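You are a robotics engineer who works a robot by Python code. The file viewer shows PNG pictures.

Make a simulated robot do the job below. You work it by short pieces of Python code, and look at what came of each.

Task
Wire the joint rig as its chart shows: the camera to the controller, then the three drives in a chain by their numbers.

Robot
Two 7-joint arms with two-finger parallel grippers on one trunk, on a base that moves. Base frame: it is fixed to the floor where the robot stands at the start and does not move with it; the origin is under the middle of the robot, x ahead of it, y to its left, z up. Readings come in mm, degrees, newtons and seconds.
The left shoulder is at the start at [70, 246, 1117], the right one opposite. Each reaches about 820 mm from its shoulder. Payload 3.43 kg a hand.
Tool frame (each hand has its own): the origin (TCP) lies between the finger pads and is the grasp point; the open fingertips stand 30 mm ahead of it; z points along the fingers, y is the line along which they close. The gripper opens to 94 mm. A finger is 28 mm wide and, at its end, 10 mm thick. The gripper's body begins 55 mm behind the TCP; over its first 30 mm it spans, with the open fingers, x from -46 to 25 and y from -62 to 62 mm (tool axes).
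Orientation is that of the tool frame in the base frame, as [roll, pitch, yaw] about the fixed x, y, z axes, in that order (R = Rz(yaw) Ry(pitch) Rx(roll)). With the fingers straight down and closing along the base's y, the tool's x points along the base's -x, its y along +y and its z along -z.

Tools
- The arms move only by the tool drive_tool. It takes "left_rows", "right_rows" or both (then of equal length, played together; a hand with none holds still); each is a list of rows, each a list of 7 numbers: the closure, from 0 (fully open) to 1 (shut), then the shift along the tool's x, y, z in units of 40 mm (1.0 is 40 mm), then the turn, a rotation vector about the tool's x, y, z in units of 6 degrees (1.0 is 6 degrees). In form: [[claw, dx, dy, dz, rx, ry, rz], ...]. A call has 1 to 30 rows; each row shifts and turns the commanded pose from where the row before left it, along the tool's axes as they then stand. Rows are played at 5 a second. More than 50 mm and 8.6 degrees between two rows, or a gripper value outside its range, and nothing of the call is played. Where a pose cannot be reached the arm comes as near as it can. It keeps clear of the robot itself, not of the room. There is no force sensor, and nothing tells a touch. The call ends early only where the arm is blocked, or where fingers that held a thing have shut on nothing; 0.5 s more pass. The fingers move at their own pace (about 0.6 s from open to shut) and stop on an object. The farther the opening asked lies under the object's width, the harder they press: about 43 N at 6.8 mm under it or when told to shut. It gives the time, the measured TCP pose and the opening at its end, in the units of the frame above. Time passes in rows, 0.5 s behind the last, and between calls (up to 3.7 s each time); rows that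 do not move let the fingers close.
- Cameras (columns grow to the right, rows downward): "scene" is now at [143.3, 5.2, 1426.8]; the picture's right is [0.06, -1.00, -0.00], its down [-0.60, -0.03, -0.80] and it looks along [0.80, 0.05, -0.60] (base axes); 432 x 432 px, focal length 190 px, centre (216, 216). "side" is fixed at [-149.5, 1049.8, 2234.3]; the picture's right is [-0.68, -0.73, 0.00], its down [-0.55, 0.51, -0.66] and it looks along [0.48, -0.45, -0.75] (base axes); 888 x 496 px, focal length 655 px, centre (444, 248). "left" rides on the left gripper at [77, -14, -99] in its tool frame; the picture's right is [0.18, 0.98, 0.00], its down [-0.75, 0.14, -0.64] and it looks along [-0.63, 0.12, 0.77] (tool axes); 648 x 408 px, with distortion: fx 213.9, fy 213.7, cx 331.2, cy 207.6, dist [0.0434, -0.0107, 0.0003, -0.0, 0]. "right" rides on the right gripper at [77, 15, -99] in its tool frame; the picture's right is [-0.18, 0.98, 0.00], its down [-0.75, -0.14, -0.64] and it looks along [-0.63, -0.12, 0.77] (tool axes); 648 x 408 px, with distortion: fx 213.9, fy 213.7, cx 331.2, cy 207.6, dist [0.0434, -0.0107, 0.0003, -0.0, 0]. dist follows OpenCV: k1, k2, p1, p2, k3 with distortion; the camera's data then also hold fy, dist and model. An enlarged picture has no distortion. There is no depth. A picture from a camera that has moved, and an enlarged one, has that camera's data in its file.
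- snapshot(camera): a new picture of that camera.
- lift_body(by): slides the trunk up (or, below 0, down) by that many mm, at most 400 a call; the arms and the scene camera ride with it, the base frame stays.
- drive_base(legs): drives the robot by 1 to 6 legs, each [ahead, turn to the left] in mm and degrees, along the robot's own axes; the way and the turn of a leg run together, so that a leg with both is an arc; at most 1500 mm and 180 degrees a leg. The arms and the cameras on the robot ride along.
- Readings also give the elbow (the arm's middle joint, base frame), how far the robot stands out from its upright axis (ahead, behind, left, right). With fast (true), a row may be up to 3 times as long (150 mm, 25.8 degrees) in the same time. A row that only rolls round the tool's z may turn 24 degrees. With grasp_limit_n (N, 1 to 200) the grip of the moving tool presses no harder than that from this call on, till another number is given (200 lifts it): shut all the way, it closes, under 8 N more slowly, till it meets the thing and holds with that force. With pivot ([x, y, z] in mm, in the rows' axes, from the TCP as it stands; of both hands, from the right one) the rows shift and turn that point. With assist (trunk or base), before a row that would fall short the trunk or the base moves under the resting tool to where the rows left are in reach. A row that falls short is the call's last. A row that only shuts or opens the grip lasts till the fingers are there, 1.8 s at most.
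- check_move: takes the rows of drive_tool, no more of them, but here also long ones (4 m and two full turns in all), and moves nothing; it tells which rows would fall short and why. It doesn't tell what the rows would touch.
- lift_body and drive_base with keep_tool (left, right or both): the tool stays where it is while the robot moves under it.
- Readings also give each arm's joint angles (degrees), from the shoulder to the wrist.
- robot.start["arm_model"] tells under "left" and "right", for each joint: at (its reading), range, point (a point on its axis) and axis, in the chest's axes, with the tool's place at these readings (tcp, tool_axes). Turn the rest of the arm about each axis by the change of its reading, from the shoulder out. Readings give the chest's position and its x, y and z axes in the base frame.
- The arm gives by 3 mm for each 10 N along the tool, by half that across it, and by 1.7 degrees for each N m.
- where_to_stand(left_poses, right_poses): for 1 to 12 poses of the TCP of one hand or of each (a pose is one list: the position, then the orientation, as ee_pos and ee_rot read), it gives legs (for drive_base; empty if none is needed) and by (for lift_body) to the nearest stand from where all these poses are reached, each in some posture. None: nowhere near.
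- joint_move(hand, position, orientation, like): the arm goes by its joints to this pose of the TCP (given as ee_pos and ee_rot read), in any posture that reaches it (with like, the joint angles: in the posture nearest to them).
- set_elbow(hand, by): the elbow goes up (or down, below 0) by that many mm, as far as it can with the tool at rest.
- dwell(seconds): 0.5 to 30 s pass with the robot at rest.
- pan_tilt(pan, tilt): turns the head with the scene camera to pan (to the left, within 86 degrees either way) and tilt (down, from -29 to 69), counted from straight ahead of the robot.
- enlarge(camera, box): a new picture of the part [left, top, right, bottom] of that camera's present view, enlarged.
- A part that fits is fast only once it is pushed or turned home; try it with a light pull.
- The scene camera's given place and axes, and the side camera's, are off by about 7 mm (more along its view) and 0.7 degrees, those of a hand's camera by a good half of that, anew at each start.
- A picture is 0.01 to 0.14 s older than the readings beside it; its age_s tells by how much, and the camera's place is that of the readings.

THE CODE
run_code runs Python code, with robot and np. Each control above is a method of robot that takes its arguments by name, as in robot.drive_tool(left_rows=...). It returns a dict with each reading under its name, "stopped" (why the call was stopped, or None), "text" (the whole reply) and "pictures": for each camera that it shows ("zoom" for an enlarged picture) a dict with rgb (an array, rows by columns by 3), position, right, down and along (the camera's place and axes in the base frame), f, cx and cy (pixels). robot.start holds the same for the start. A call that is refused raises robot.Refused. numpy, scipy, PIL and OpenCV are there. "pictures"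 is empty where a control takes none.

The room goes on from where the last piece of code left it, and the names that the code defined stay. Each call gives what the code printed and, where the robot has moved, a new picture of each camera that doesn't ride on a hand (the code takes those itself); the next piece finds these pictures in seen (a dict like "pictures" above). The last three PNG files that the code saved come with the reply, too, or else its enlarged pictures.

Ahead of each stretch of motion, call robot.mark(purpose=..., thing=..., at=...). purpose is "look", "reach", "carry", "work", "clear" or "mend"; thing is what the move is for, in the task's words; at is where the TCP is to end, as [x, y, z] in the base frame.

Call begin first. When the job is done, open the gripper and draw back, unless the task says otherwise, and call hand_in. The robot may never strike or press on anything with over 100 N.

Request:
begin()

```text
The code runs in /workdir/runs/start0.
time: 0.0
left_ee_pos: [566.2, 164.0, 1201.0]
left_ee_rot: [180.0, 0.0, 179.9]
left_gripper_width: 94.0
left_joint angles: [149.0, 1.5, 18.5, 58.9, 26.0, -112.0, 51.5]
left_elbow: [246.2, 245.7, 1348.9]
right_ee_pos: [334.0, -261.3, 1146.2]
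right_ee_rot: [179.9, 0.2, -179.8]
right_gripper_width: 94.3
right_joint angles: [169.1, 66.0, 47.4, 125.0, -4.5, -127.3, 97.0]
right_elbow: [116.1, -500.5, 1246.5]
trunk travel left (down, up): [-697.0, 143.0]
robot x, y, heading: [1.7, -0.9, 0.1]
stands out: [627.0, 272.0, 309.0, 578.0]
chest position: [-0.4, -0.2, 1116.6]
chest axes: [[1.0, 0.0, -0.0001], [0.0, 1.0, 0.0001], [0.0001, -0.0001, 1.0]]
head pan, tilt: [3.3, 37.2]
at 0 s; pictures: scene, side
```

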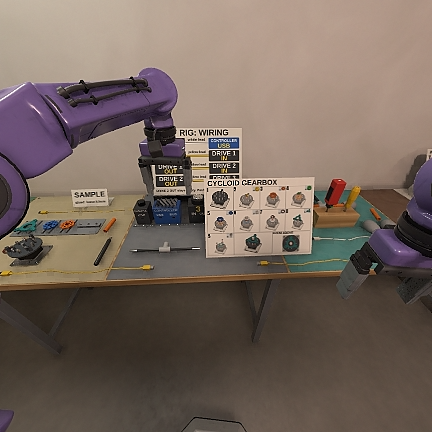

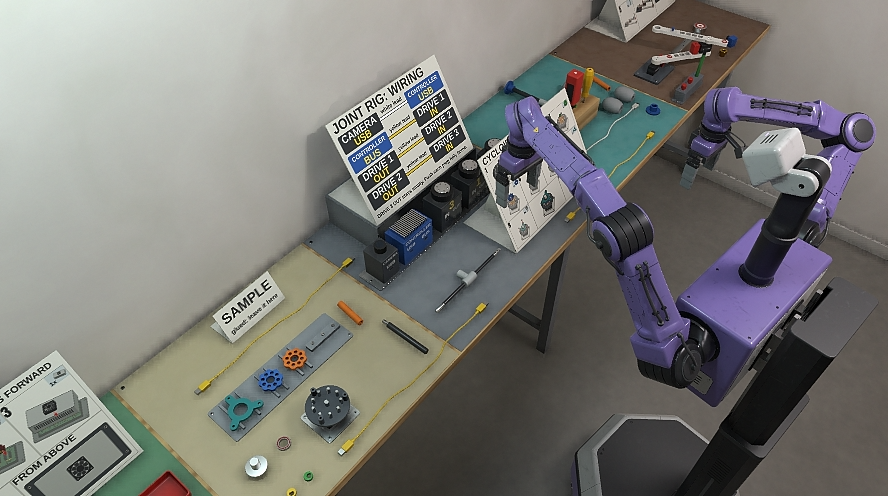

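```python
from PIL import Image
import cv2, json
print(robot.start.keys())
print(robot.start['arm_model'])
def save(p,name): Image.fromarray(p['rgb']).save(name)
z=robot.enlarge(camera='side',box=[310,40,610,300]); p=z['pictures']['zoom']; print(p['rgb'].shape,{k:v for k,v in p.items() if k!='rgb'}); save(p,'a.png')
z=robot.enlarge(camera='scene',box=[110,120,330,290]); save(z['pictures']['zoom'],'b.png')
z=robot.snapshot(camera='left'); print(z['pictures'].keys()); save(z['pictures']['left'],'c.png')
```

```text
dict_keys(['stopped', 'text', 'time', 'left_ee_pos', 'left_ee_rot', 'left_gripper_width', 'left_joint angles', 'left_elbow', 'right_ee_pos', 'right_ee_rot', 'right_gripper_width', 'right_joint angles', 'right_elbow', 'trunk travel left (down, up)', 'robot x, y, heading', 'stands out', 'chest position', 'chest axes', 'head pan, tilt', 'pictures', 'arm_model'])
{'left': {'at': [149.05, 1.46, 18.47, 58.89, 25.99, -112.04, 51.53], 'range': [[-66.0, 170.0], [-23.0, 147.0], [-147.0, 147.0], [2.0, 144.0], [-164.0, 164.0], [-164.0, 164.0], [-172.0, 172.0]], 'point': [[69.9, 177.2, 0.1], [69.9, 246.4, 0.1], [114.5, 248.6, 74.5], [242.9, 244.4, 234.0], [346.8, 222.3, 266.5], [566.4, 163.6, 273.7], [566.5, 163.6, 218.7]], 'axis': [[0.0, -1.0, 0.0001], [-0.8577, 0.0, 0.5142], [-0.514, -0.0255, -0.8574], [0.2593, 0.9482, -0.1837], [-0.9656, 0.258, -0.0313], [-0.6781, -0.5386, 0.5001], [-0.0001, 0.0001, 1.0]], 'slides': [False, False, False, False, False, False, False], 'tcp': [566.5, 163.6, 83.7], 'tool_axes': [[-1.0, 0.0001, -0.0001], [0.0001, 1.0, -0.0001], [0.0001, -0.0001, -1.0]]}, 'right': {'at': [169.1, 65.98, 47.35, 124.97, -4.53, -127.3, 96.99], 'range': [[-66.0, 170.0], [-23.0, 147.0], [-147.0, 147.0], [2.0, 144.0], [-164.0, 164.0], [-164.0, 164.0], [-172.0, 172.0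]], 'point': [[69.9, -177.0, 0.1], [69.9, -246.2, 0.1], [76.5, -325.5, 34.8], [115.6, -501.8, 131.6], [195.7, -436.6, 172.5], [333.3, -261.7, 219.5], [333.5, -261.6, 164.5]], 'axis': [[0.0, -1.0, 0.0001], [0.982, 0.0, -0.1889], [0.0769, -0.9134, 0.3998], [-0.6054, 0.2758, 0.7466], [0.6051, 0.7689, 0.2066], [0.8606, 0.107, -0.4979], [0.0025, 0.0012, -1.0]], 'slides': [False, False, False, False, False, False, False], 'tcp': [333.8, -261.5, 29.5], 'tool_axes': [[-1.0, -0.0013, -0.0025], [-0.0013, 1.0, 0.0012], [0.0025, 0.0012, -1.0]]}}
(496, 888, 3) {'position': array([-149.5, 1049.8, 2234.3]), 'right': array([-0.6802, -0.7331,  0.    ]), 'down': array([-0.5511,  0.5113, -0.6594]), 'along': array([ 0.4834, -0.4485, -0.7518]), 'f': 1249.6, 'cx': 413.5, 'cy': 396.8, 'age_s': 0.082}
dict_keys(['left'])
at 0 s; pictures: a.png, b.png, c.png
```

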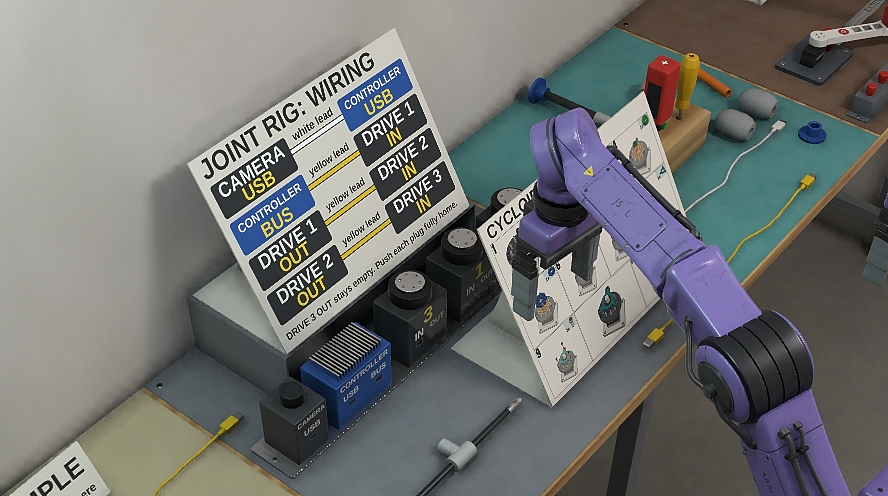

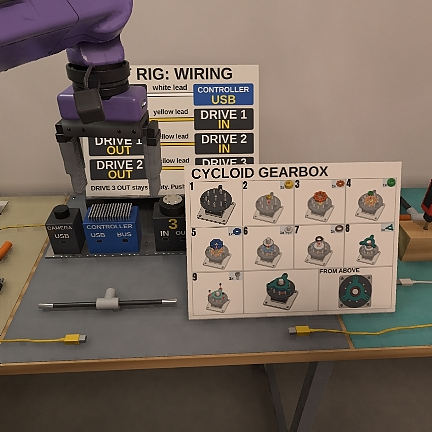

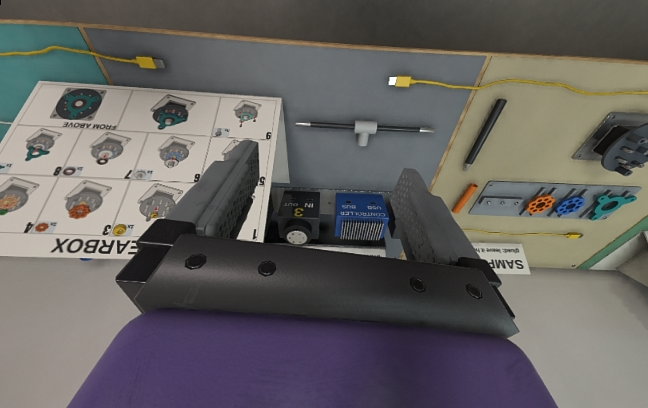

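```python
def zoom(cam,box,name):
    z=robot.enlarge(camera=cam,box=box); p=z['pictures']['zoom']; save(p,name); return p
zs1=zoom('side',[350,160,530,300],'a.png')
zs2=zoom('scene',[125,180,215,240],'b.png')
zs3=zoom('side',[440,70,680,270],'c.png')
print(zs2['rgb'].shape, zs2['f'])
```

```text
(432, 432, 3) 909.4
at 0 s; pictures: a.png, b.png, c.png
```

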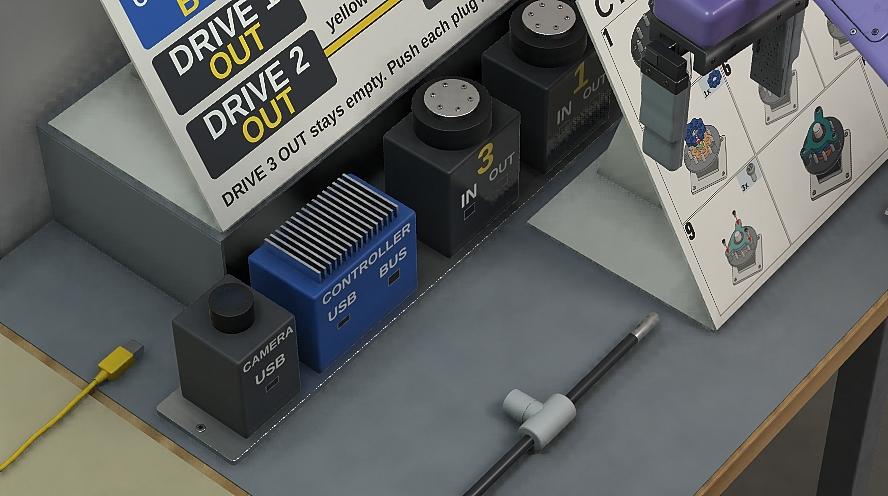

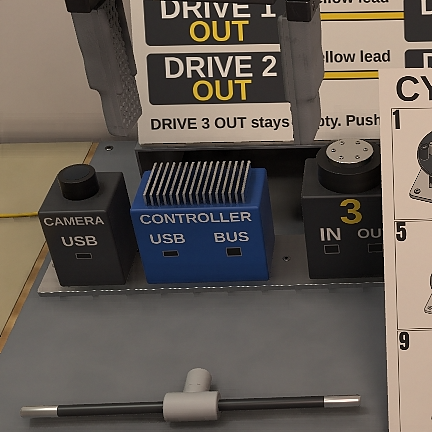

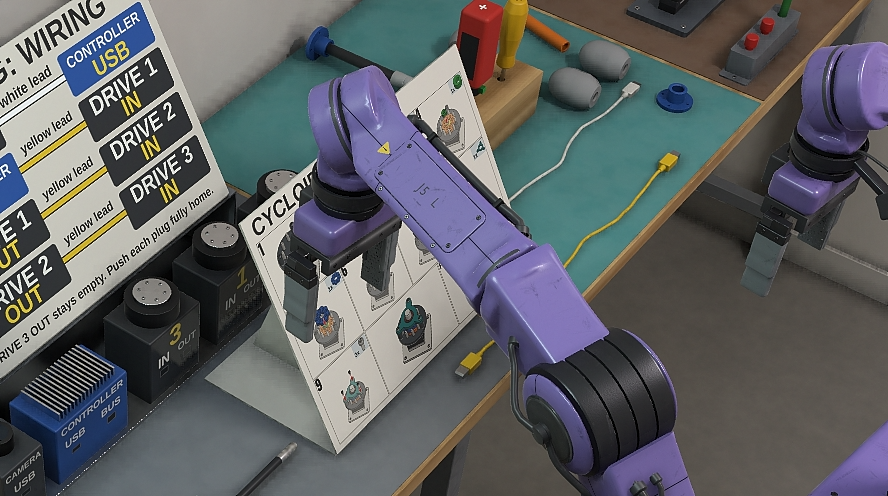

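```python
from scipy.spatial.transform import Rotation as Ro
np.set_printoptions(precision=1,suppress=True,linewidth=150)
def ray(p,u,v):
    if 'dist' in p and p['dist'] is not None:
        K=np.array([[p['f'],0,p['cx']],[0,p.get('fy',p['f']),p['cy']],[0,0,1]])
        xy=cv2.undistortPointsIter(np.array([[[u,v]]],float),K,np.array(p['dist'],float),None,None,(3,100,1e-9))[0,0]
    else:
        xy=[(u-p['cx'])/p['f'],(v-p['cy'])/p['f']]
    d=np.array(p['right'])*xy[0]+np.array(p['down'])*xy[1]+np.array(p['along'])
    return np.array(p['position'],float),d/np.linalg.norm(d)
def proj(p,X):
    d=np.array(X,float)-p['position']; c=np.array([d@p['right'],d@p['down'],d@p['along']])
    if 'dist' in p and p['dist'] is not None:
        K=np.array([[p['f'],0,p['cx']],[0,p.get('fy',p['f']),p['cy']],[0,0,1]])
        return cv2.projectPoints(c[None],np.zeros(3),np.zeros(3),K,np.array(p['dist'],float))[0][0,0]
    return np.array([p['cx']+p['f']*c[0]/c[2],p['cy']+p['f']*c[1]/c[2]])
def tri(*obs):
    A=np.zeros((3,3));b=np.zeros(3);rs=[]
    for p,u,v in obs:
        o,d=ray(p,u,v);M=np.eye(3)-np.outer(d,d);A+=M;b+=M@o;rs.append((o,M))
    X=np.linalg.solve(A,b)
    return X,[round(float(np.linalg.norm(M@(X-o))),1) for o,M in rs]
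def onz(p,u,v,z,ax=2):
    o,d=ray(p,u,v);return o+d*(z-o[ax])/d[ax]
L0=robot.snapshot(camera='left')['pictures']['left']
R0=robot.snapshot(camera='right')['pictures']['right']; save(R0,'a.png')
print({k:v for k,v in L0.items() if k!='rgb'})
print('cam usb',tri((zs1,273,385),(zs2,84,256)))
print('ctl usb',tri((zs1,343,322),(zs2,171,253)))
print('ctl bus',tri((zs1,394,276),(zs2,234,251)))
print('3 in',tri((zs1,469,212),(zs2,332,249)))
print('3 top',tri((zs1,451,98),(zs2,350,151),(L0,296,237)))
print('T right',tri((zs1,656,317),(zs2,360,401),(L0,296,124)))
print('plate corner',tri((zs1,234,463),(zs2,38,294)))
print('chart corner',tri((zs1,716,331),(L0,281,97)))
zl1=zoom('left',[220,60,460,260],'b.png')
zl2=zoom('left',[0,20,320,280],'c.png')
```

```text
{'position': array([ 490.1,  148.2, 1299.1]), 'right': array([-0.2,  1. ,  0. ]), 'down': array([0.8, 0.1, 0.6]), 'along': array([ 0.6,  0.1, -0.8]), 'f': 213.9, 'cx': 331.2, 'cy': 207.6, 'fy': 213.7, 'dist': array([ 0., -0.,  0., -0.,  0.]), 'model': 'radial', 'age_s': 0.024}
cam usb (array([783.4, 383.2, 886.8]), [22.7, 22.7])
ctl usb (array([793.6, 302.7, 887.2]), [21.8, 21.8])
ctl bus (array([799.5, 243.2, 889.2]), [20.5, 20.5])
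3 in (array([809.4, 151.6, 888.8]), [19.9, 19.9])
3 top (array([846.8, 135.3, 978.5]), [19.5, 17.7, 3.1])
T right (array([647.8, 104.9, 857.2]), [19.8, 18.5, 2.4])
plate corner (array([773.5, 434.7, 845.2]), [23.1, 23.1])
chart corner (array([612.3,  65.7, 814. ]), [5.6, 5.6])
at 0 s; pictures: a.png, b.png, c.png
```

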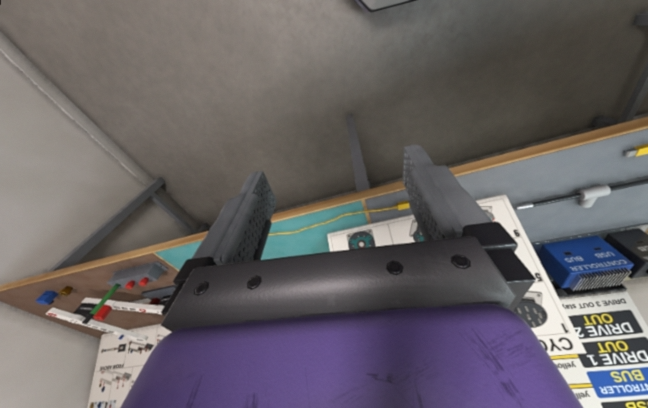

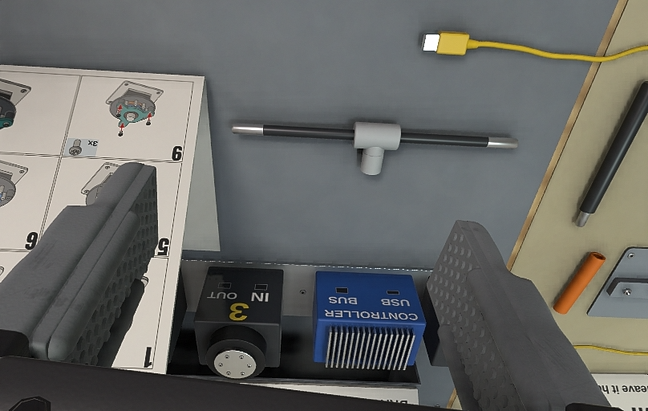

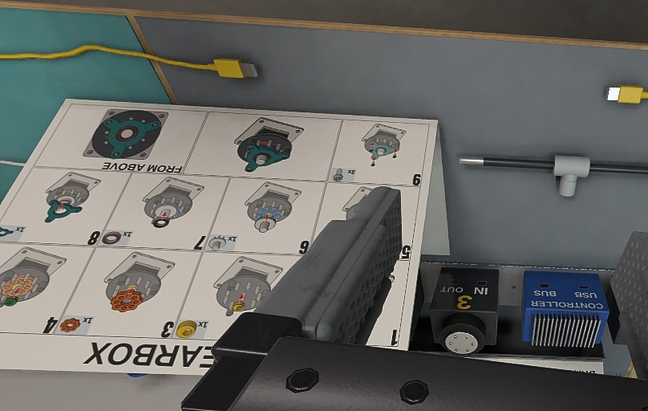

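```python
import time
np.set_printoptions(precision=2,suppress=True,linewidth=150)
SZ={'scene':(432,432),'side':(888,496),'left':(648,408),'right':(648,408)}
for p in (zl1,zl2,zs2,zs1): print({k:(v if k!='rgb' else v.shape) for k,v in p.items()})
t=time.time(); z=robot.enlarge(camera='left',box=[300,100,408,168]); print(time.time()-t); print(z['text']); print(z.keys())
```

```text
{'position': array([ 490.1,  148.2, 1299.1]), 'right': array([-0.18,  0.98,  0.  ]), 'down': array([0.75, 0.14, 0.64]), 'along': array([ 0.63,  0.12, -0.77]), 'f': 444.4, 'cx': 306.3, 'cy': 301.8, 'age_s': 0.024, 'rgb': (411, 648, 3)}
{'position': array([ 490.1,  148.2, 1299.1]), 'right': array([-0.18,  0.98,  0.  ]), 'down': array([0.75, 0.14, 0.64]), 'along': array([ 0.63,  0.12, -0.77]), 'f': 344.0, 'cx': 516.7, 'cy': 294.5, 'age_s': 0.024, 'rgb': (411, 648, 3)}
{'position': array([ 143.3,    5.2, 1426.8]), 'right': array([ 0.06, -1.  , -0.  ]), 'down': array([-0.6 , -0.03, -0.8 ]), 'along': array([ 0.8 ,  0.05, -0.6 ]), 'f': 909.4, 'cx': 436.8, 'cy': 244.8, 'age_s': 0.02, 'rgb': (432, 432, 3)}
{'position': array([-149.5, 1049.8, 2234.3]), 'right': array([-0.68, -0.73,  0.  ]), 'down': array([-0.55,  0.51, -0.66]), 'along': array([ 0.48, -0.45, -0.75]), 'f': 2320.8, 'cx': 458.2, 'cy': 311.8, 'age_s': 0.082, 'rgb': (496, 888, 3)}
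0.7668793201446533
6.04 times; it has an f, cx and cy of its own
dict_keys(['stopped', 'text', '6.04 times; it has an f, cx and cy of its own', 'pictures'])
at 0 s; pictures: 012_zoom.png
```

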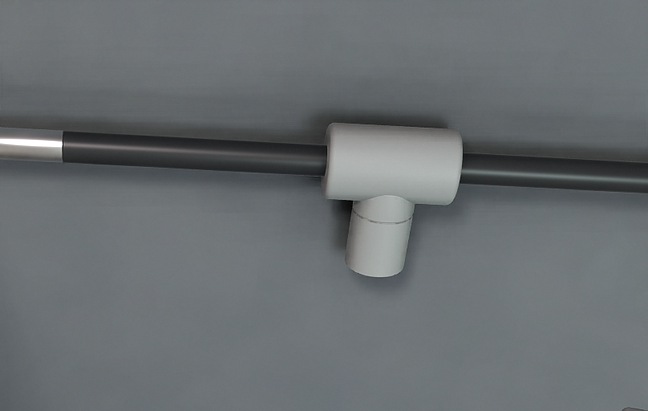

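```python
def zc(cam,u,v,k=6):
    W,H=SZ[cam]; w,h=W/k,H/k
    l=min(max(u-w/2,0),W-w); t=min(max(v-h/2,0),H-h)
    p=robot.enlarge(camera=cam,box=[int(round(l)),int(round(t)),int(round(l+w)),int(round(t+h))])['pictures']['zoom']; p['cam']=cam
    return p
def gam(im,g=0.6): return (255*(im/255.)**g).astype(np.uint8)
def tile(ims,name,cols=2):
    h=max(i.shape[0] for i in ims);w=max(i.shape[1] for i in ims)
    rows=(len(ims)+cols-1)//cols
    o=np.zeros((rows*h,cols*w,3),np.uint8)
    for k,i in enumerate(ims): o[(k//cols)*h:(k//cols)*h+i.shape[0],(k%cols)*w:(k%cols)*w+i.shape[1]]=i
    Image.fromarray(o).save(name)
a=[zc('left',398,82,12),zc('left',150,63,10),zc('left',362,201,12),zc('left',302,198,12)]
tile([gam(p['rgb'],.7) for p in a],'a.png')
b=[zc('side',345,448,16),zc('side',202,388,16),zc('side',571,216,16),zc('side',634,106,16)]
tile([p['rgb'] for p in b],'b.png')
c=[zc('scene',141,213,20),zc('scene',160,217,20),zc('scene',174,217,20),zc('scene',196,217,20)]
tile([gam(p['rgb'],.6) for p in c],'c.png')
```

```text
at 0 s; pictures: a.png, b.png, c.png
```

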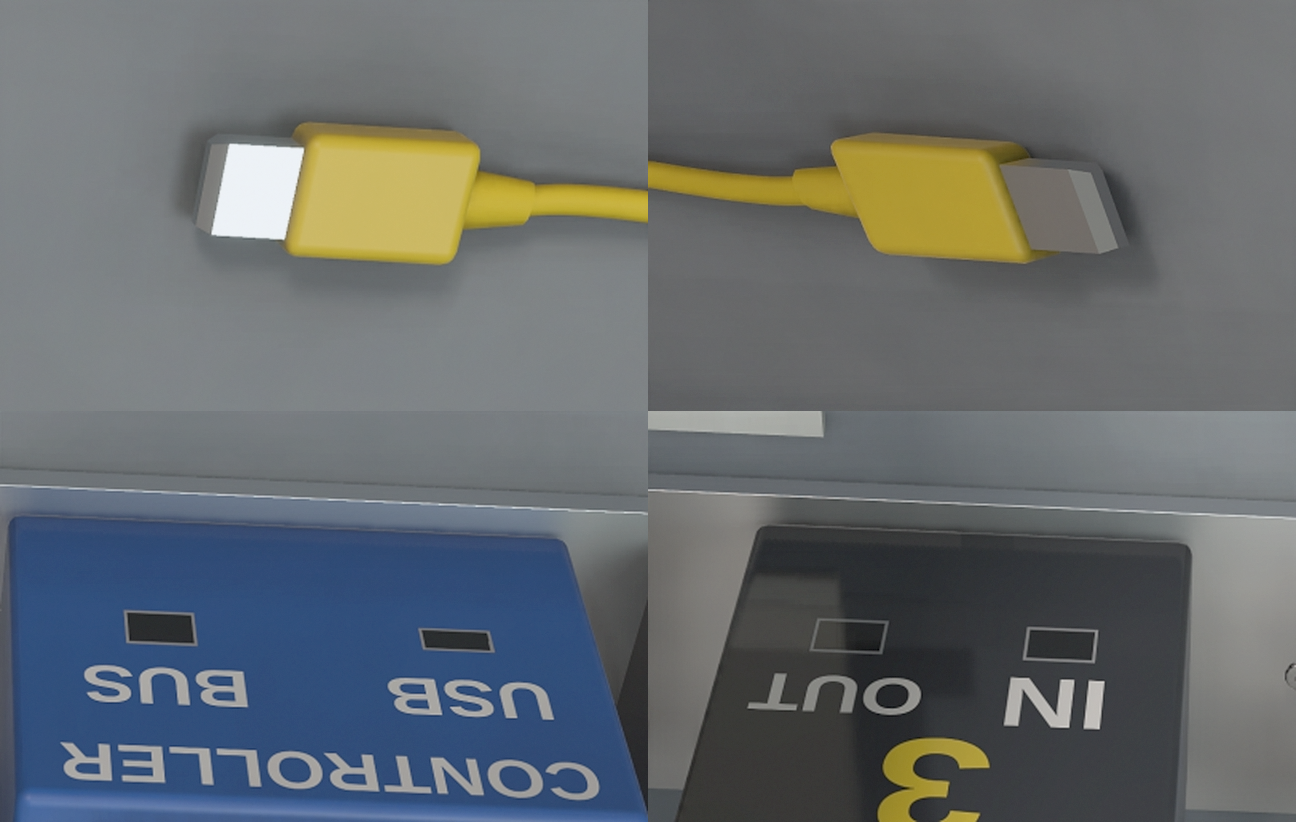

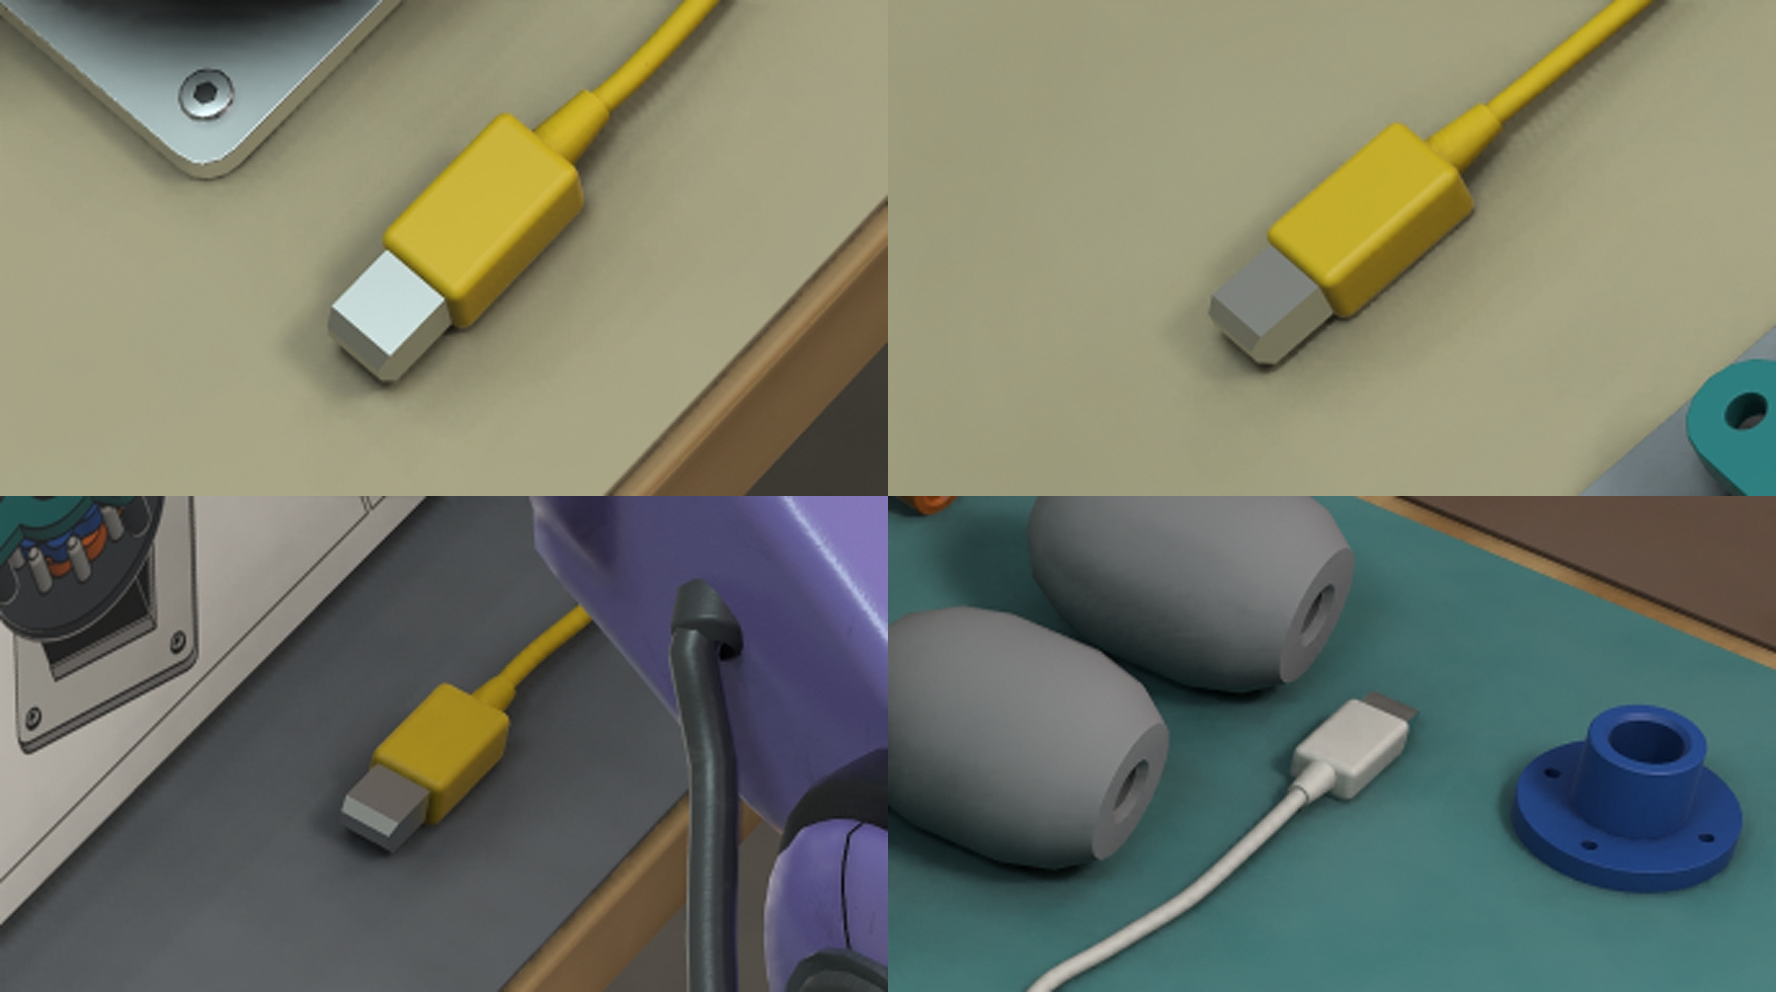

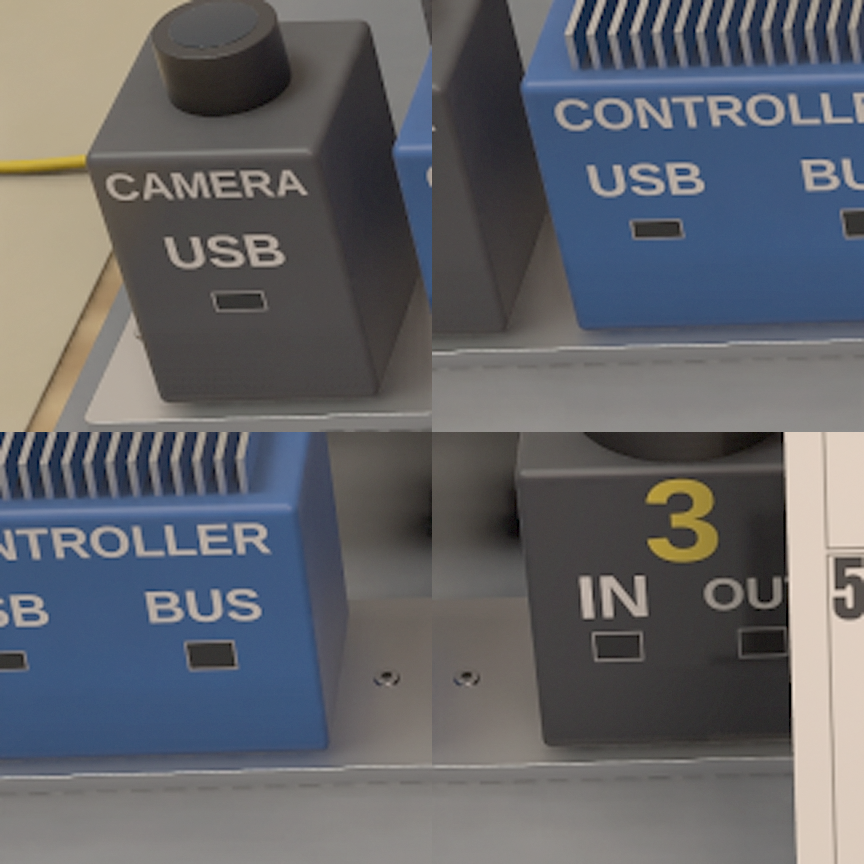

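```python
def mosaic(cam,box,scale):
    # undistorted mosaic; box in pixels of the ideal pinhole picture
    base=robot.snapshot(camera=cam)['pictures'][cam]
    f=base['f']*scale; cx=(base['cx']-box[0])*scale; cy=(base['cy']-box[1])*scale
    W=int((box[2]-box[0])*scale);H=int((box[3]-box[1])*scale)
    out=np.zeros((H,W,3),np.uint8)
    P=dict(position=base['position'],right=base['right'],down=base['down'],along=base['along'],f=f,cx=cx,cy=cy,cam=cam)
    w,h=SZ[cam]; k=min(scale,6)
    tw,th=w/k*scale*0.8,h/k*scale*0.8
    nx,ny=int(np.ceil(W/tw)),int(np.ceil(H/th))
    for j in range(ny):
        for i in range(nx):
            o,d=ray(P,(i+.5)*W/nx,(j+.5)*H/ny); u,v=proj(base,o+d*1000)
            p=zc(cam,u,v,k); s=f/p['f']
            M=np.array([[s,0,cx-s*p['cx']+0.5*s-0.5],[0,s,cy-s*p['cy']+0.5*s-0.5]])
            im=cv2.warpAffine(p['rgb'],M,(W,H),flags=cv2.INTER_CUBIC,borderMode=cv2.BORDER_REPLICATE); m=cv2.warpAffine(np.ones(p['rgb'].shape[:2],np.uint8),M,(W,H),flags=cv2.INTER_NEAREST)>0
            out[m]=im[m]
    P['rgb']=out
    return P
Ms=mosaic('scene',[60,115,400,295],5); save(Ms,'a.png')
Md=mosaic('side',[190,40,690,370],3.5); save(Md,'b.png')
Ml=mosaic('left',[0,30,620,290],3); save(Ml,'c.png')
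```

```text
at 0 s; pictures: a.png, b.png, c.png
```

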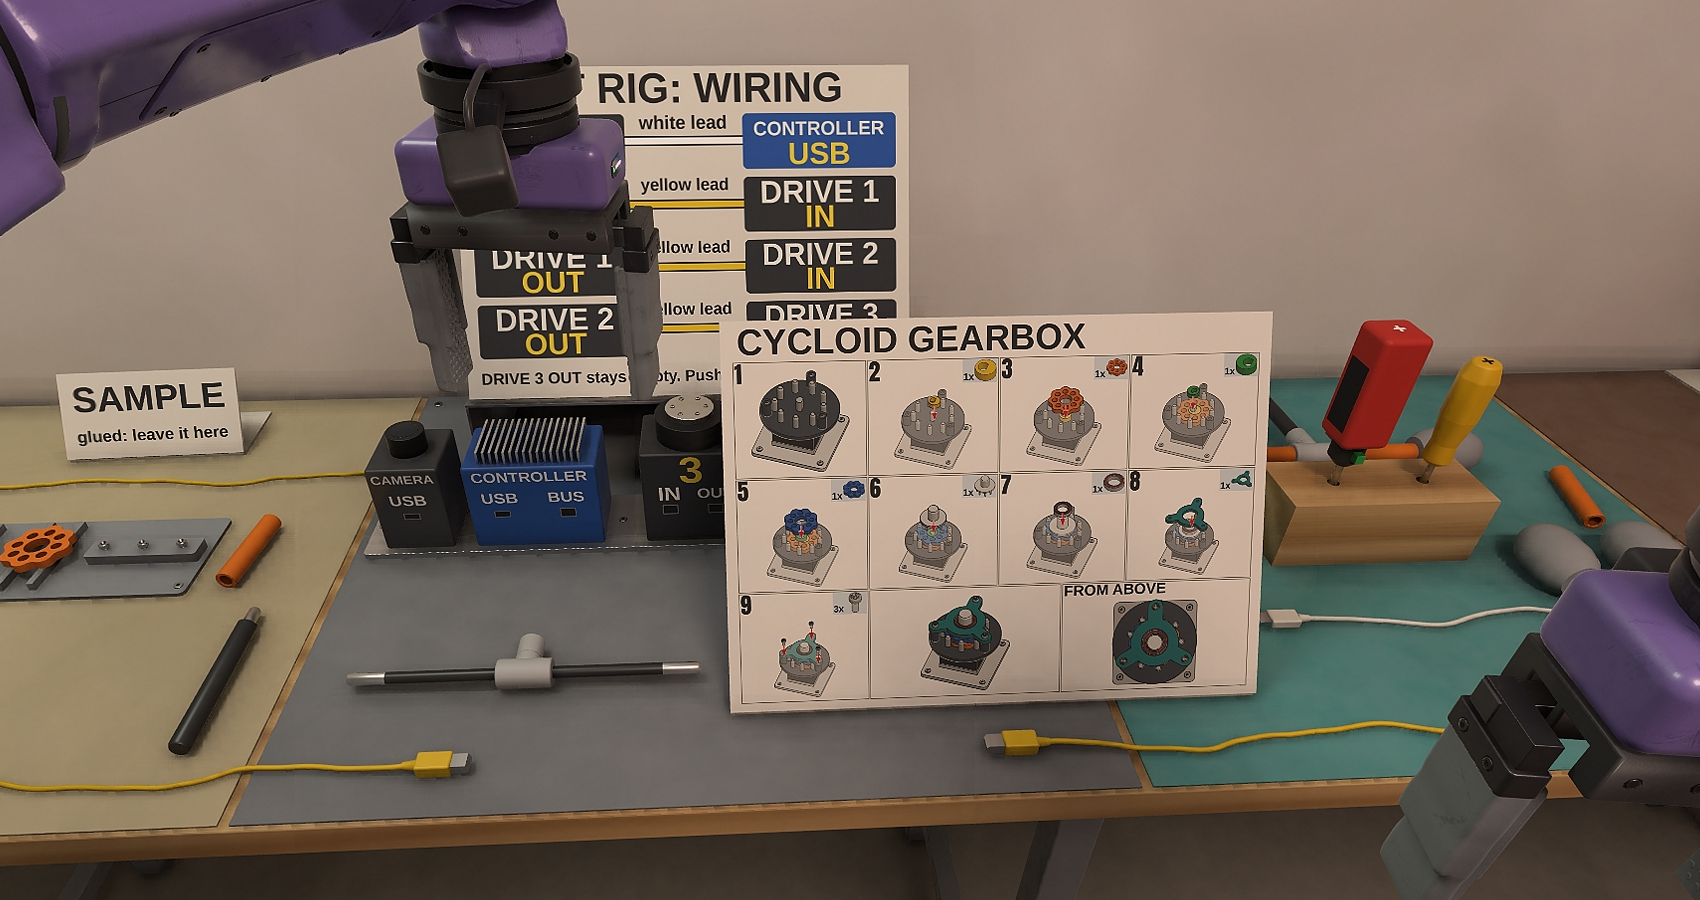

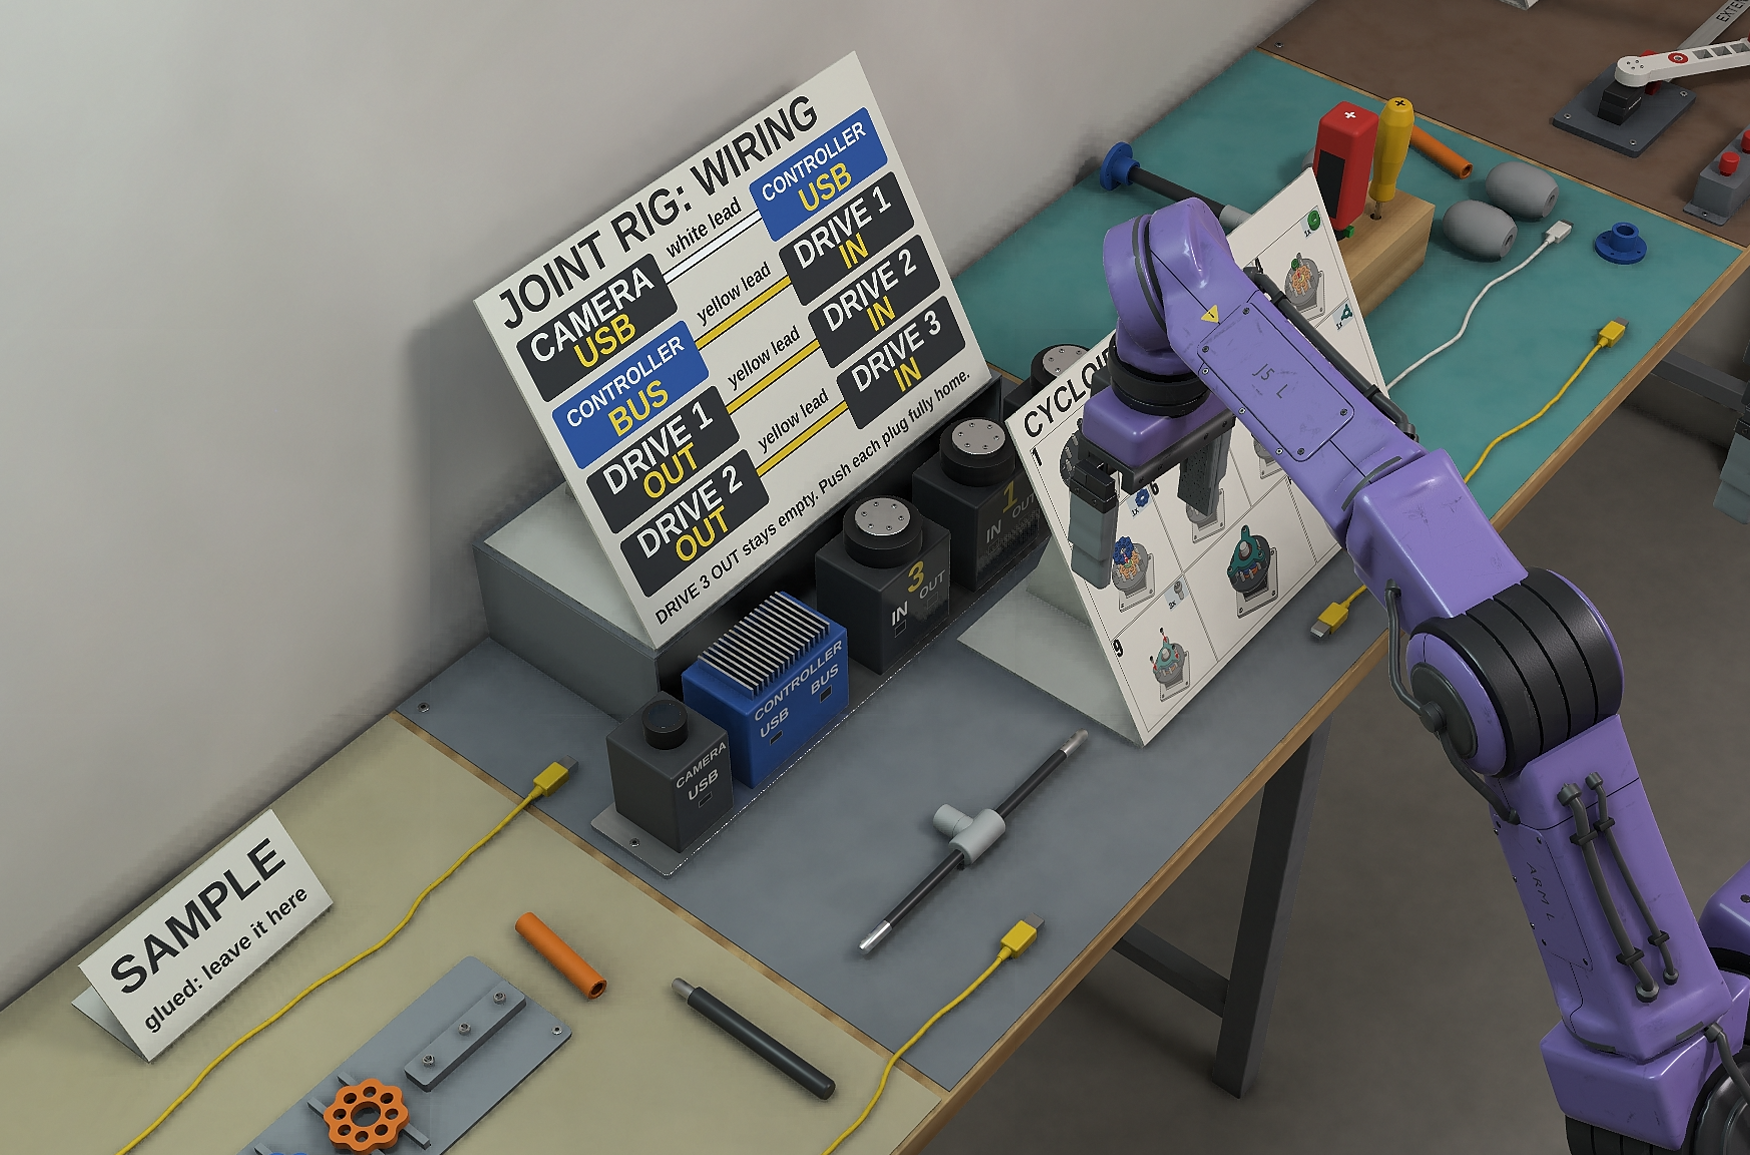

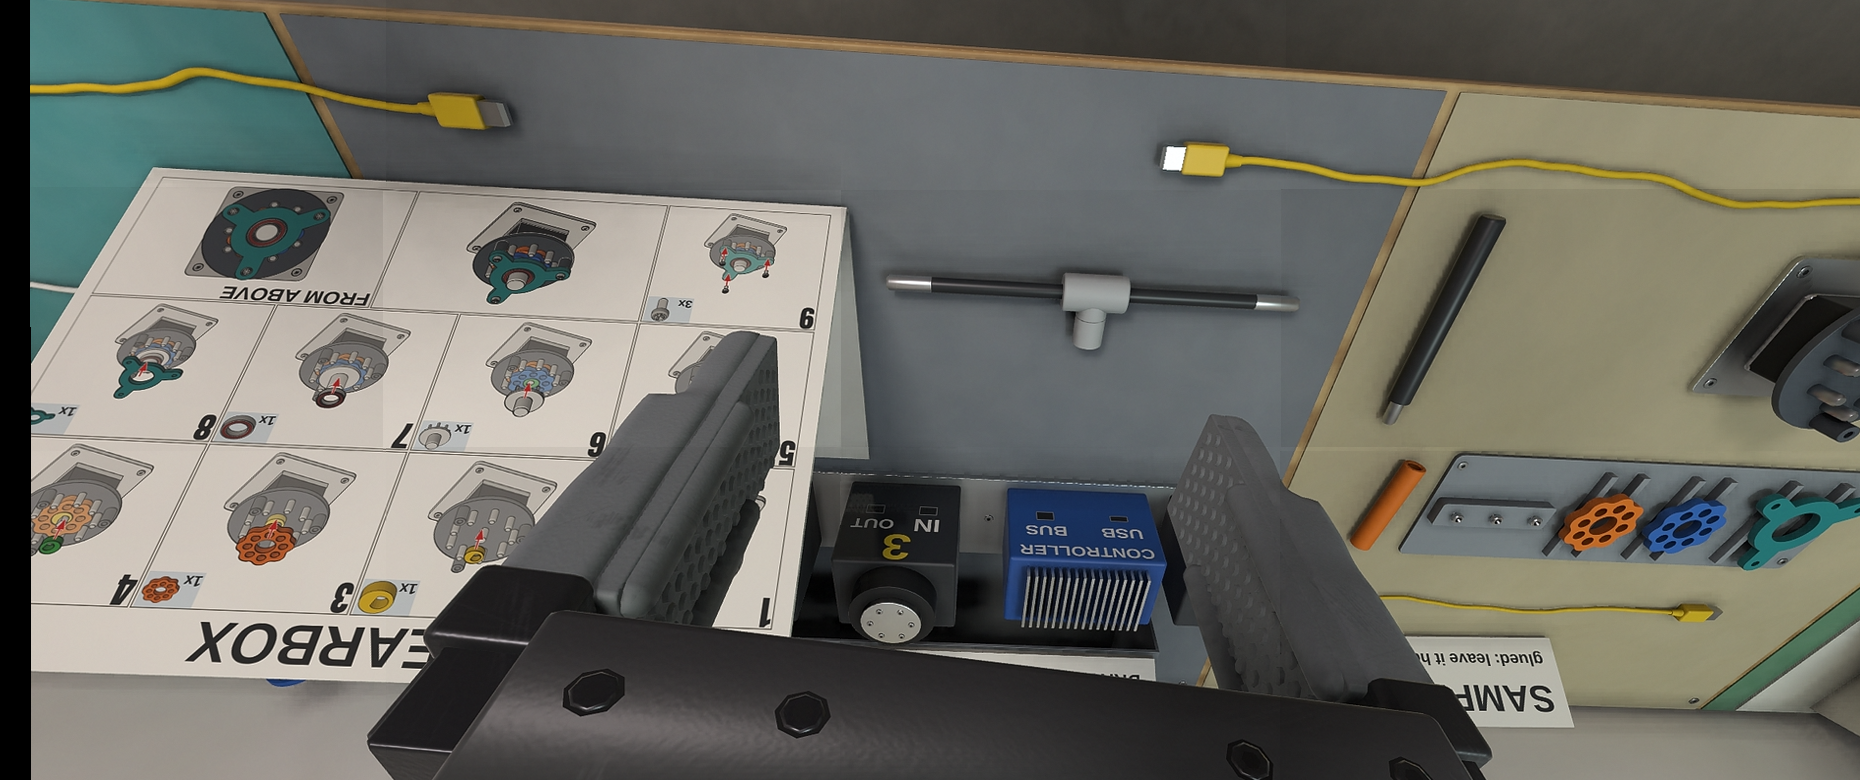

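```python
Mr=mosaic('right',[300,120,640,400],4); save(Mr,'a.png')
p=zc('side',490,215,6); zs4=p; Image.fromarray(gam(p['rgb'],.7)).save('b.png')
```

```text
at 0 s; pictures: a.png, b.png
```

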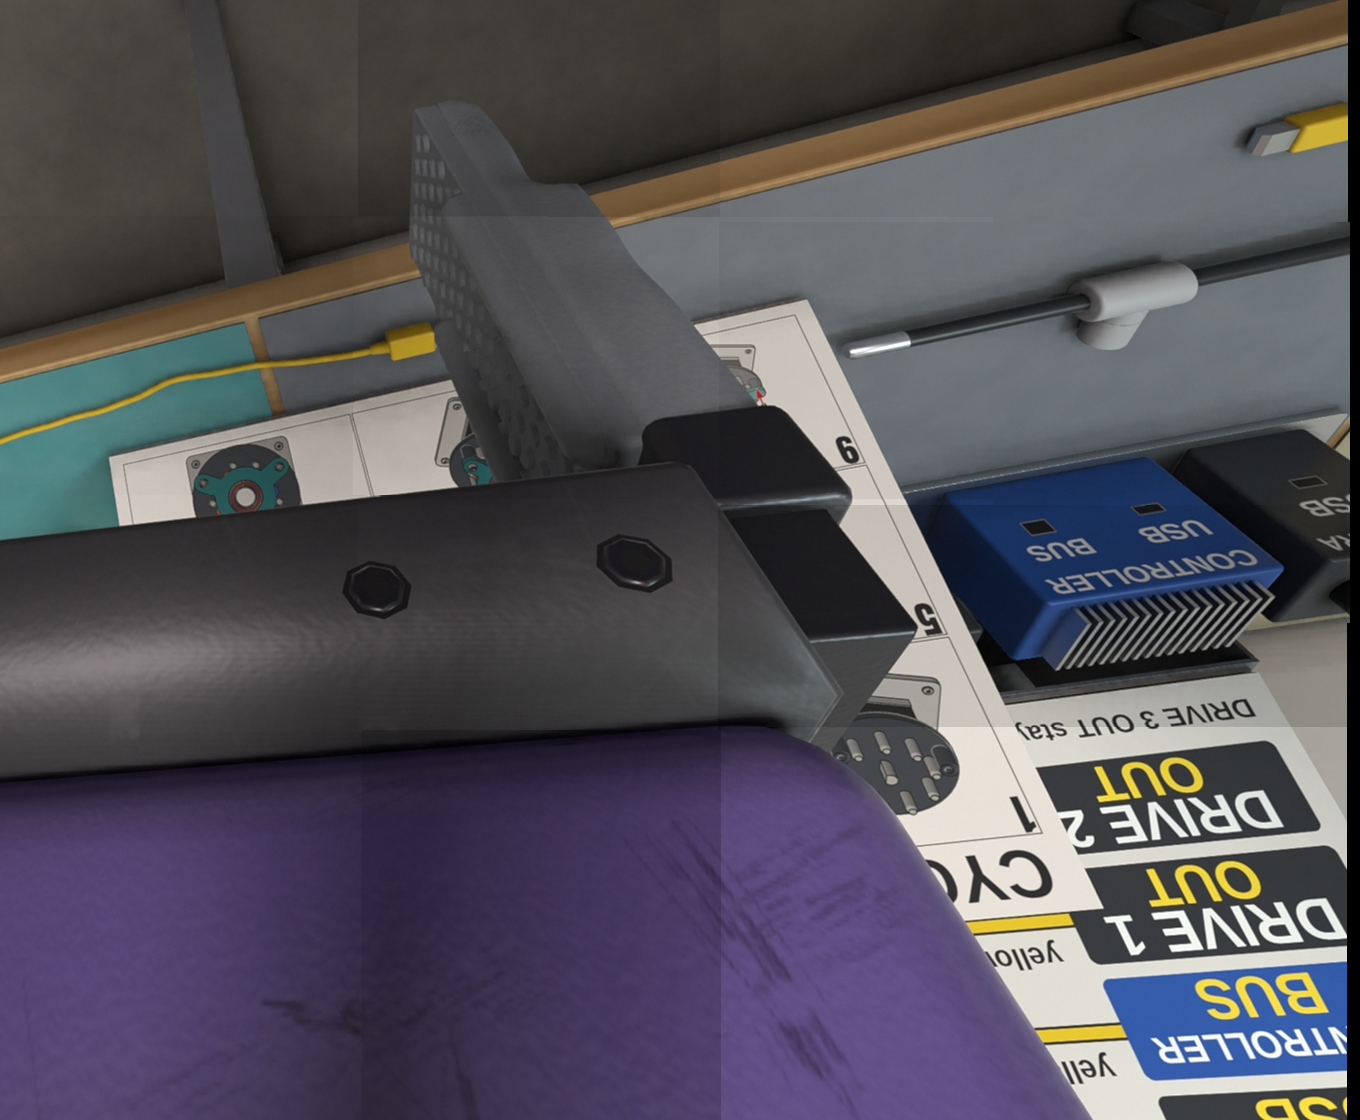

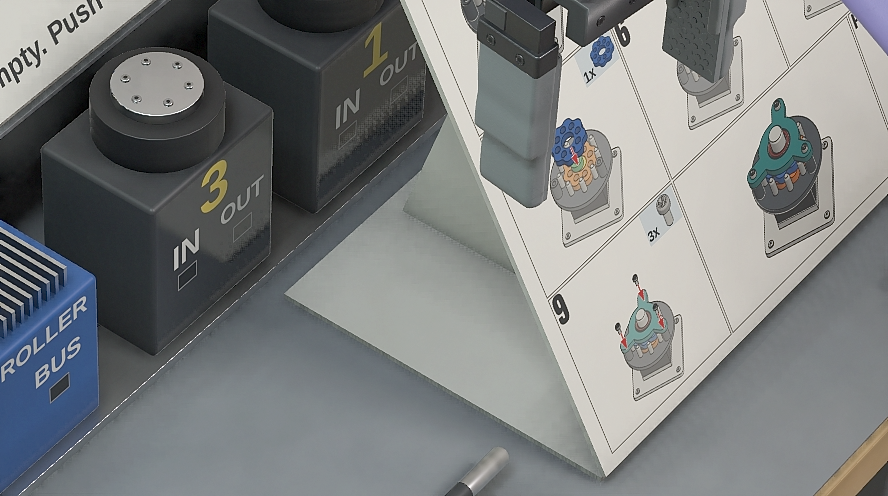

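```python
from scipy.optimize import least_squares
OBS=[]
def ob(name,*l):
    for p,u,v in l: OBS.append((name,p,u,v))
ob('camusb',(Ms,412,516.5),(Md,705,800),(Mr,1307,482.5))
ob('ctlusb',(Ms,502.5,514),(Md,776.5,738),(Ml,1118,518.5),(Mr,1149.5,509))
ob('ctlbus',(Ms,568.5,512),(Md,826,693.5),(Ml,1045,515),(Mr,1038,527))
ob('d3in',(Ms,671,509.5),(Md,900,629.5),(Ml,928.5,510.5))
ob('d3top',(Ms,689,406),(Md,882,516.5),(Ml,890,622.5))
ob('gBL',(Ms,731,712),(Md,1146,744),(Ml,846,208),(Mr,806,301))
ob('gBR',(Ms,1256,692),(Ml,154,169),(Mr,109,457))
ob('gTL',(Ms,719,323),(Md,1008,419),(Mr,1102,908))
ob('gTR',(Ms,1273,312),(Md,1312,168))
ob('gbase',(Md,958,638),(Ml,868,458))
ob('wBL',(Ms,470,399),(Md,656,646),(Ml,1154,659),(Mr,1258,673))
ob('wTR',(Ms,908,65),(Md,854,51))
ob('matFL',(Ms,230,826),(Md,951,1089),(Ml,1446,91))
ob('matFR',(Ms,1142,787),(Ml,280,14),(Mr,259,318))
ob('Tr',(Ms,663,668),(Md,1067,750),(Ml,932,284.5),(Mr,908,339))
ob('Tl',(Ms,385,678),(Md,884,927),(Ml,1256,301))
ob('s1',(Ms,182,542),(Md,500,996),(Ml,1457,519))
ob('s3',(Ms,104,545),(Md,429,1059),(Ml,1537,522))
ob('sc',(Ms,178,586),(Md,557,1030),(Ml,1463,465))
ob('sampTL',(Ms,55,375),(Md,80,965),(Ml,1574,727))
ob('sampBL',(Ms,68,460),(Md,149,1061),(Ml,1549,639))
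ob('matscrew',(Ms,438,404),(Md,423,707))
ob('rigscrew',(Ms,623,519.5),(Ml,989,518))
ob('yA',(Ms,432,763),(Md,1018,936),(Ml,1207,160))
ob('yB',(Ms,1020,741),(Md,1333,613),(Ml,456,111))
CAMS=['scene','side','left','right']
COR={c:np.zeros(6) for c in CAMS}
def cor(p,c=None):
    c=COR[p['cam']] if c is None else c
    R=np.array([p['right'],p['down'],p['along']]).T
    U,_,Vt=np.linalg.svd(R);R=U@Vt
    R2=R@Ro.from_rotvec(np.radians(c[3:])).as_matrix()
    q=dict(p);q['position']=p['position']+R@c[:3];q['right'],q['down'],q['along']=R2.T
    return q
def BA(flat=('matFL','matFR','matscrew'),same=(('camusb','ctlusb','ctlbus','d3in'),('gTL','gTR'),('gBL','gBR'))):
    names=sorted({o[0] for o in OBS})
    X0=[tri(*[(cor(p),u,v) for n,p,u,v in OBS if n==m])[0] for m in names]
    def res(x):
        C={c:x[6*i:6*i+6] for i,c in enumerate(CAMS)};X=dict(zip(names,x[24:].reshape(-1,3)))
        r=[]
        for n,p,u,v in OBS: r+=list((proj(cor(p,C[p['cam']]),X[n])-[u,v])/1.0)
        for c in CAMS:
            s=1 if c in('scene','side') else .55
            r+=list(C[c]/(np.array([5,5,8,.6,.6,.6])*s))
        for g in (flat,)+tuple(same):
            zs=np.array([X[n][2] for n in g]); r+=list((zs-zs.mean())/.5)
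        return np.array(r)
    s=least_squares(res,np.r_[np.concatenate([COR[c] for c in CAMS]),np.ravel(X0)],loss='soft_l1',f_scale=2)
    for i,c in enumerate(CAMS): COR[c]=s.x[6*i:6*i+6]; print(c,COR[c])
    X=dict(zip(names,s.x[24:].reshape(-1,3)))
    r=s.fun[:2*len(OBS)].reshape(-1,2); print('rms',np.sqrt((r**2).mean()),[(OBS[i][0],OBS[i][1]['cam'],r[i]) for i in range(len(OBS)) if abs(r[i]).max()>2])
    return X
PT=BA()
for k,v in PT.items(): print(k,v)
```

```text
scene [  1.38   1.95 -12.74  -0.41  -0.89  -0.99]
side [-3.76 -1.53  5.54  0.65 -0.19  0.26]
left [ 0.15  0.25  1.99 -0.33  0.13 -0.16]
right [-0.17 -0.28 -1.72 -0.01 -0.32 -0.13]
rms 0.5159944112617975 []
Tl [618.34 355.49 861.76]
Tr [644.82 135.72 866.52]
camusb [782.28 389.94 895.33]
ctlbus [800.42 249.56 895.5 ]
ctlusb [792.37 308.89 895.65]
d3in [812.9  157.11 895.28]
d3top [851.33 140.69 983.41]
gBL [612.02  77.1  857.28]
gBR [ 667.66 -336.1   857.11]
gTL [ 759.75   96.69 1114.8 ]
gTR [ 813.11 -315.58 1114.78]
gbase [800.85 102.14 853.9 ]
matFL [486.89 413.44 851.6 ]
matFR [ 572.94 -227.77  851.56]
matscrew [1045.11  473.43  851.59]
rigscrew [841.89 211.29 857.19]
s1 [758.41 604.8  869.86]
s3 [748.48 674.   870.15]
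sampBL [893.06 817.37 856.62]
sampTL [936.63 824.27 934.36]
sc [715.16 588.01 855.66]
wBL [875.79 354.3  965.92]
wTR [1077.73  -40.51 1222.6 ]
yA [544.23 288.86 860.91]
yB [ 600.52 -142.63  861.46]
at 0 s; pictures: none, as the robot has not moved
```

```python
d=PT['camusb']-PT['d3in']; PSI=np.degrees(np.arctan2(-d[0],d[1])); d2=PT['matFL']-PT['matFR']; print(PSI,np.degrees(np.arctan2(-d2[0],d2[1])))
PSI=7.6; ZT=851.6
RR=Ro.from_euler('z',PSI,degrees=True).as_matrix(); O=np.array([800.4,249.6,0])
def W(u,v,z): return O+RR@np.array([u,v,z],float)
def Q(X): return RR.T@(np.array(X,float)-O)
for k,v in PT.items(): print(k,Q(v))
print('robot',Q([0,0,0]))
Md2=mosaic('side',[60,0,800,496],3)
def ortho(p,z,ur=(-400,350),vr=(-1500,950),s=0.75,grid=100):
    p=cor(p);us=np.arange(ur[1],ur[0],-1/s);vs=np.arange(vr[1],vr[0],-1/s)
    V,U=np.meshgrid(vs,us);X=O+np.stack([U,V,np.full_like(U,z)],-1)@RR.T-p['position']
    a=X@p['along'];mx=p['cx']+p['f']*(X@p['right'])/a;my=p['cy']+p['f']*(X@p['down'])/a
    im=cv2.remap(p['rgb'],mx.astype('f4'),my.astype('f4'),cv2.INTER_LINEAR)
    for v in range(int(np.ceil(vr[0]/grid))*grid,int(vr[1]),grid):
        x=int((vr[1]-v)*s);cv2.putText(im,str(v),(x-15,12),0,.4,(255,255,255))
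        for u in range(int(np.ceil(ur[0]/grid))*grid,int(ur[1]),grid):
            y=int((ur[1]-u)*s);cv2.drawMarker(im,(x,y),(255,0,0),0,7);cv2.putText(im,str(u),(0,y),0,.4,(255,255,255))
    return im
Image.fromarray(ortho(Md2,ZT+4)).save('a.png')
Ms2=mosaic('scene',[0,100,432,330],4)
Image.fromarray(ortho(Ms2,ZT+4)).save('b.png')
for uv in [(405,210),(510,265),(286,294)]: print(Q(onz(cor(zs4),*uv,ZT+3)))
```

```text
7.492658080030802 7.643044475613251
Tl [-166.45  129.03  861.76]
Tr [-169.27  -92.3   866.52]
camusb [  0.6  141.51 895.33]
ctlbus [  0.01  -0.05 895.5 ]
ctlusb [ -0.12  59.84 895.65]
d3in [  0.16 -93.33 895.28]
d3top [  36.08 -114.69  983.41]
gBL [-209.54 -146.07  857.28]
gBR [-209.04 -563.    857.11]
gTL [ -60.52 -146.19 1114.8 ]
gTR [ -62.15 -561.9  1114.78]
gbase [ -19.06 -146.23  853.9 ]
matFL [-289.09  203.87  851.6 ]
matFR [-288.6  -443.1   851.56]
matscrew [272.16 189.5  851.59]
rigscrew [ 36.06 -43.46 857.19]
s1 [  5.36 357.64 869.86]
s3 [  4.66 427.54 870.15]
sampBL [166.94 550.53 856.62]
sampTL [211.04 551.6  934.36]
sc [-39.74 346.71 855.66]
wBL [ 88.57  93.81 965.92]
wTR [ 236.53 -324.24 1222.6 ]
yA [-248.73   72.79  860.91]
yB [-250.   -362.35  861.46]
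robot [-826.38 -141.55    0.  ]
[ -29.7  -227.58  854.6 ]
[ -92.79 -229.53  854.6 ]
[ -19.9 -144.6  854.6]
at 0 s; pictures: a.png, b.png
```

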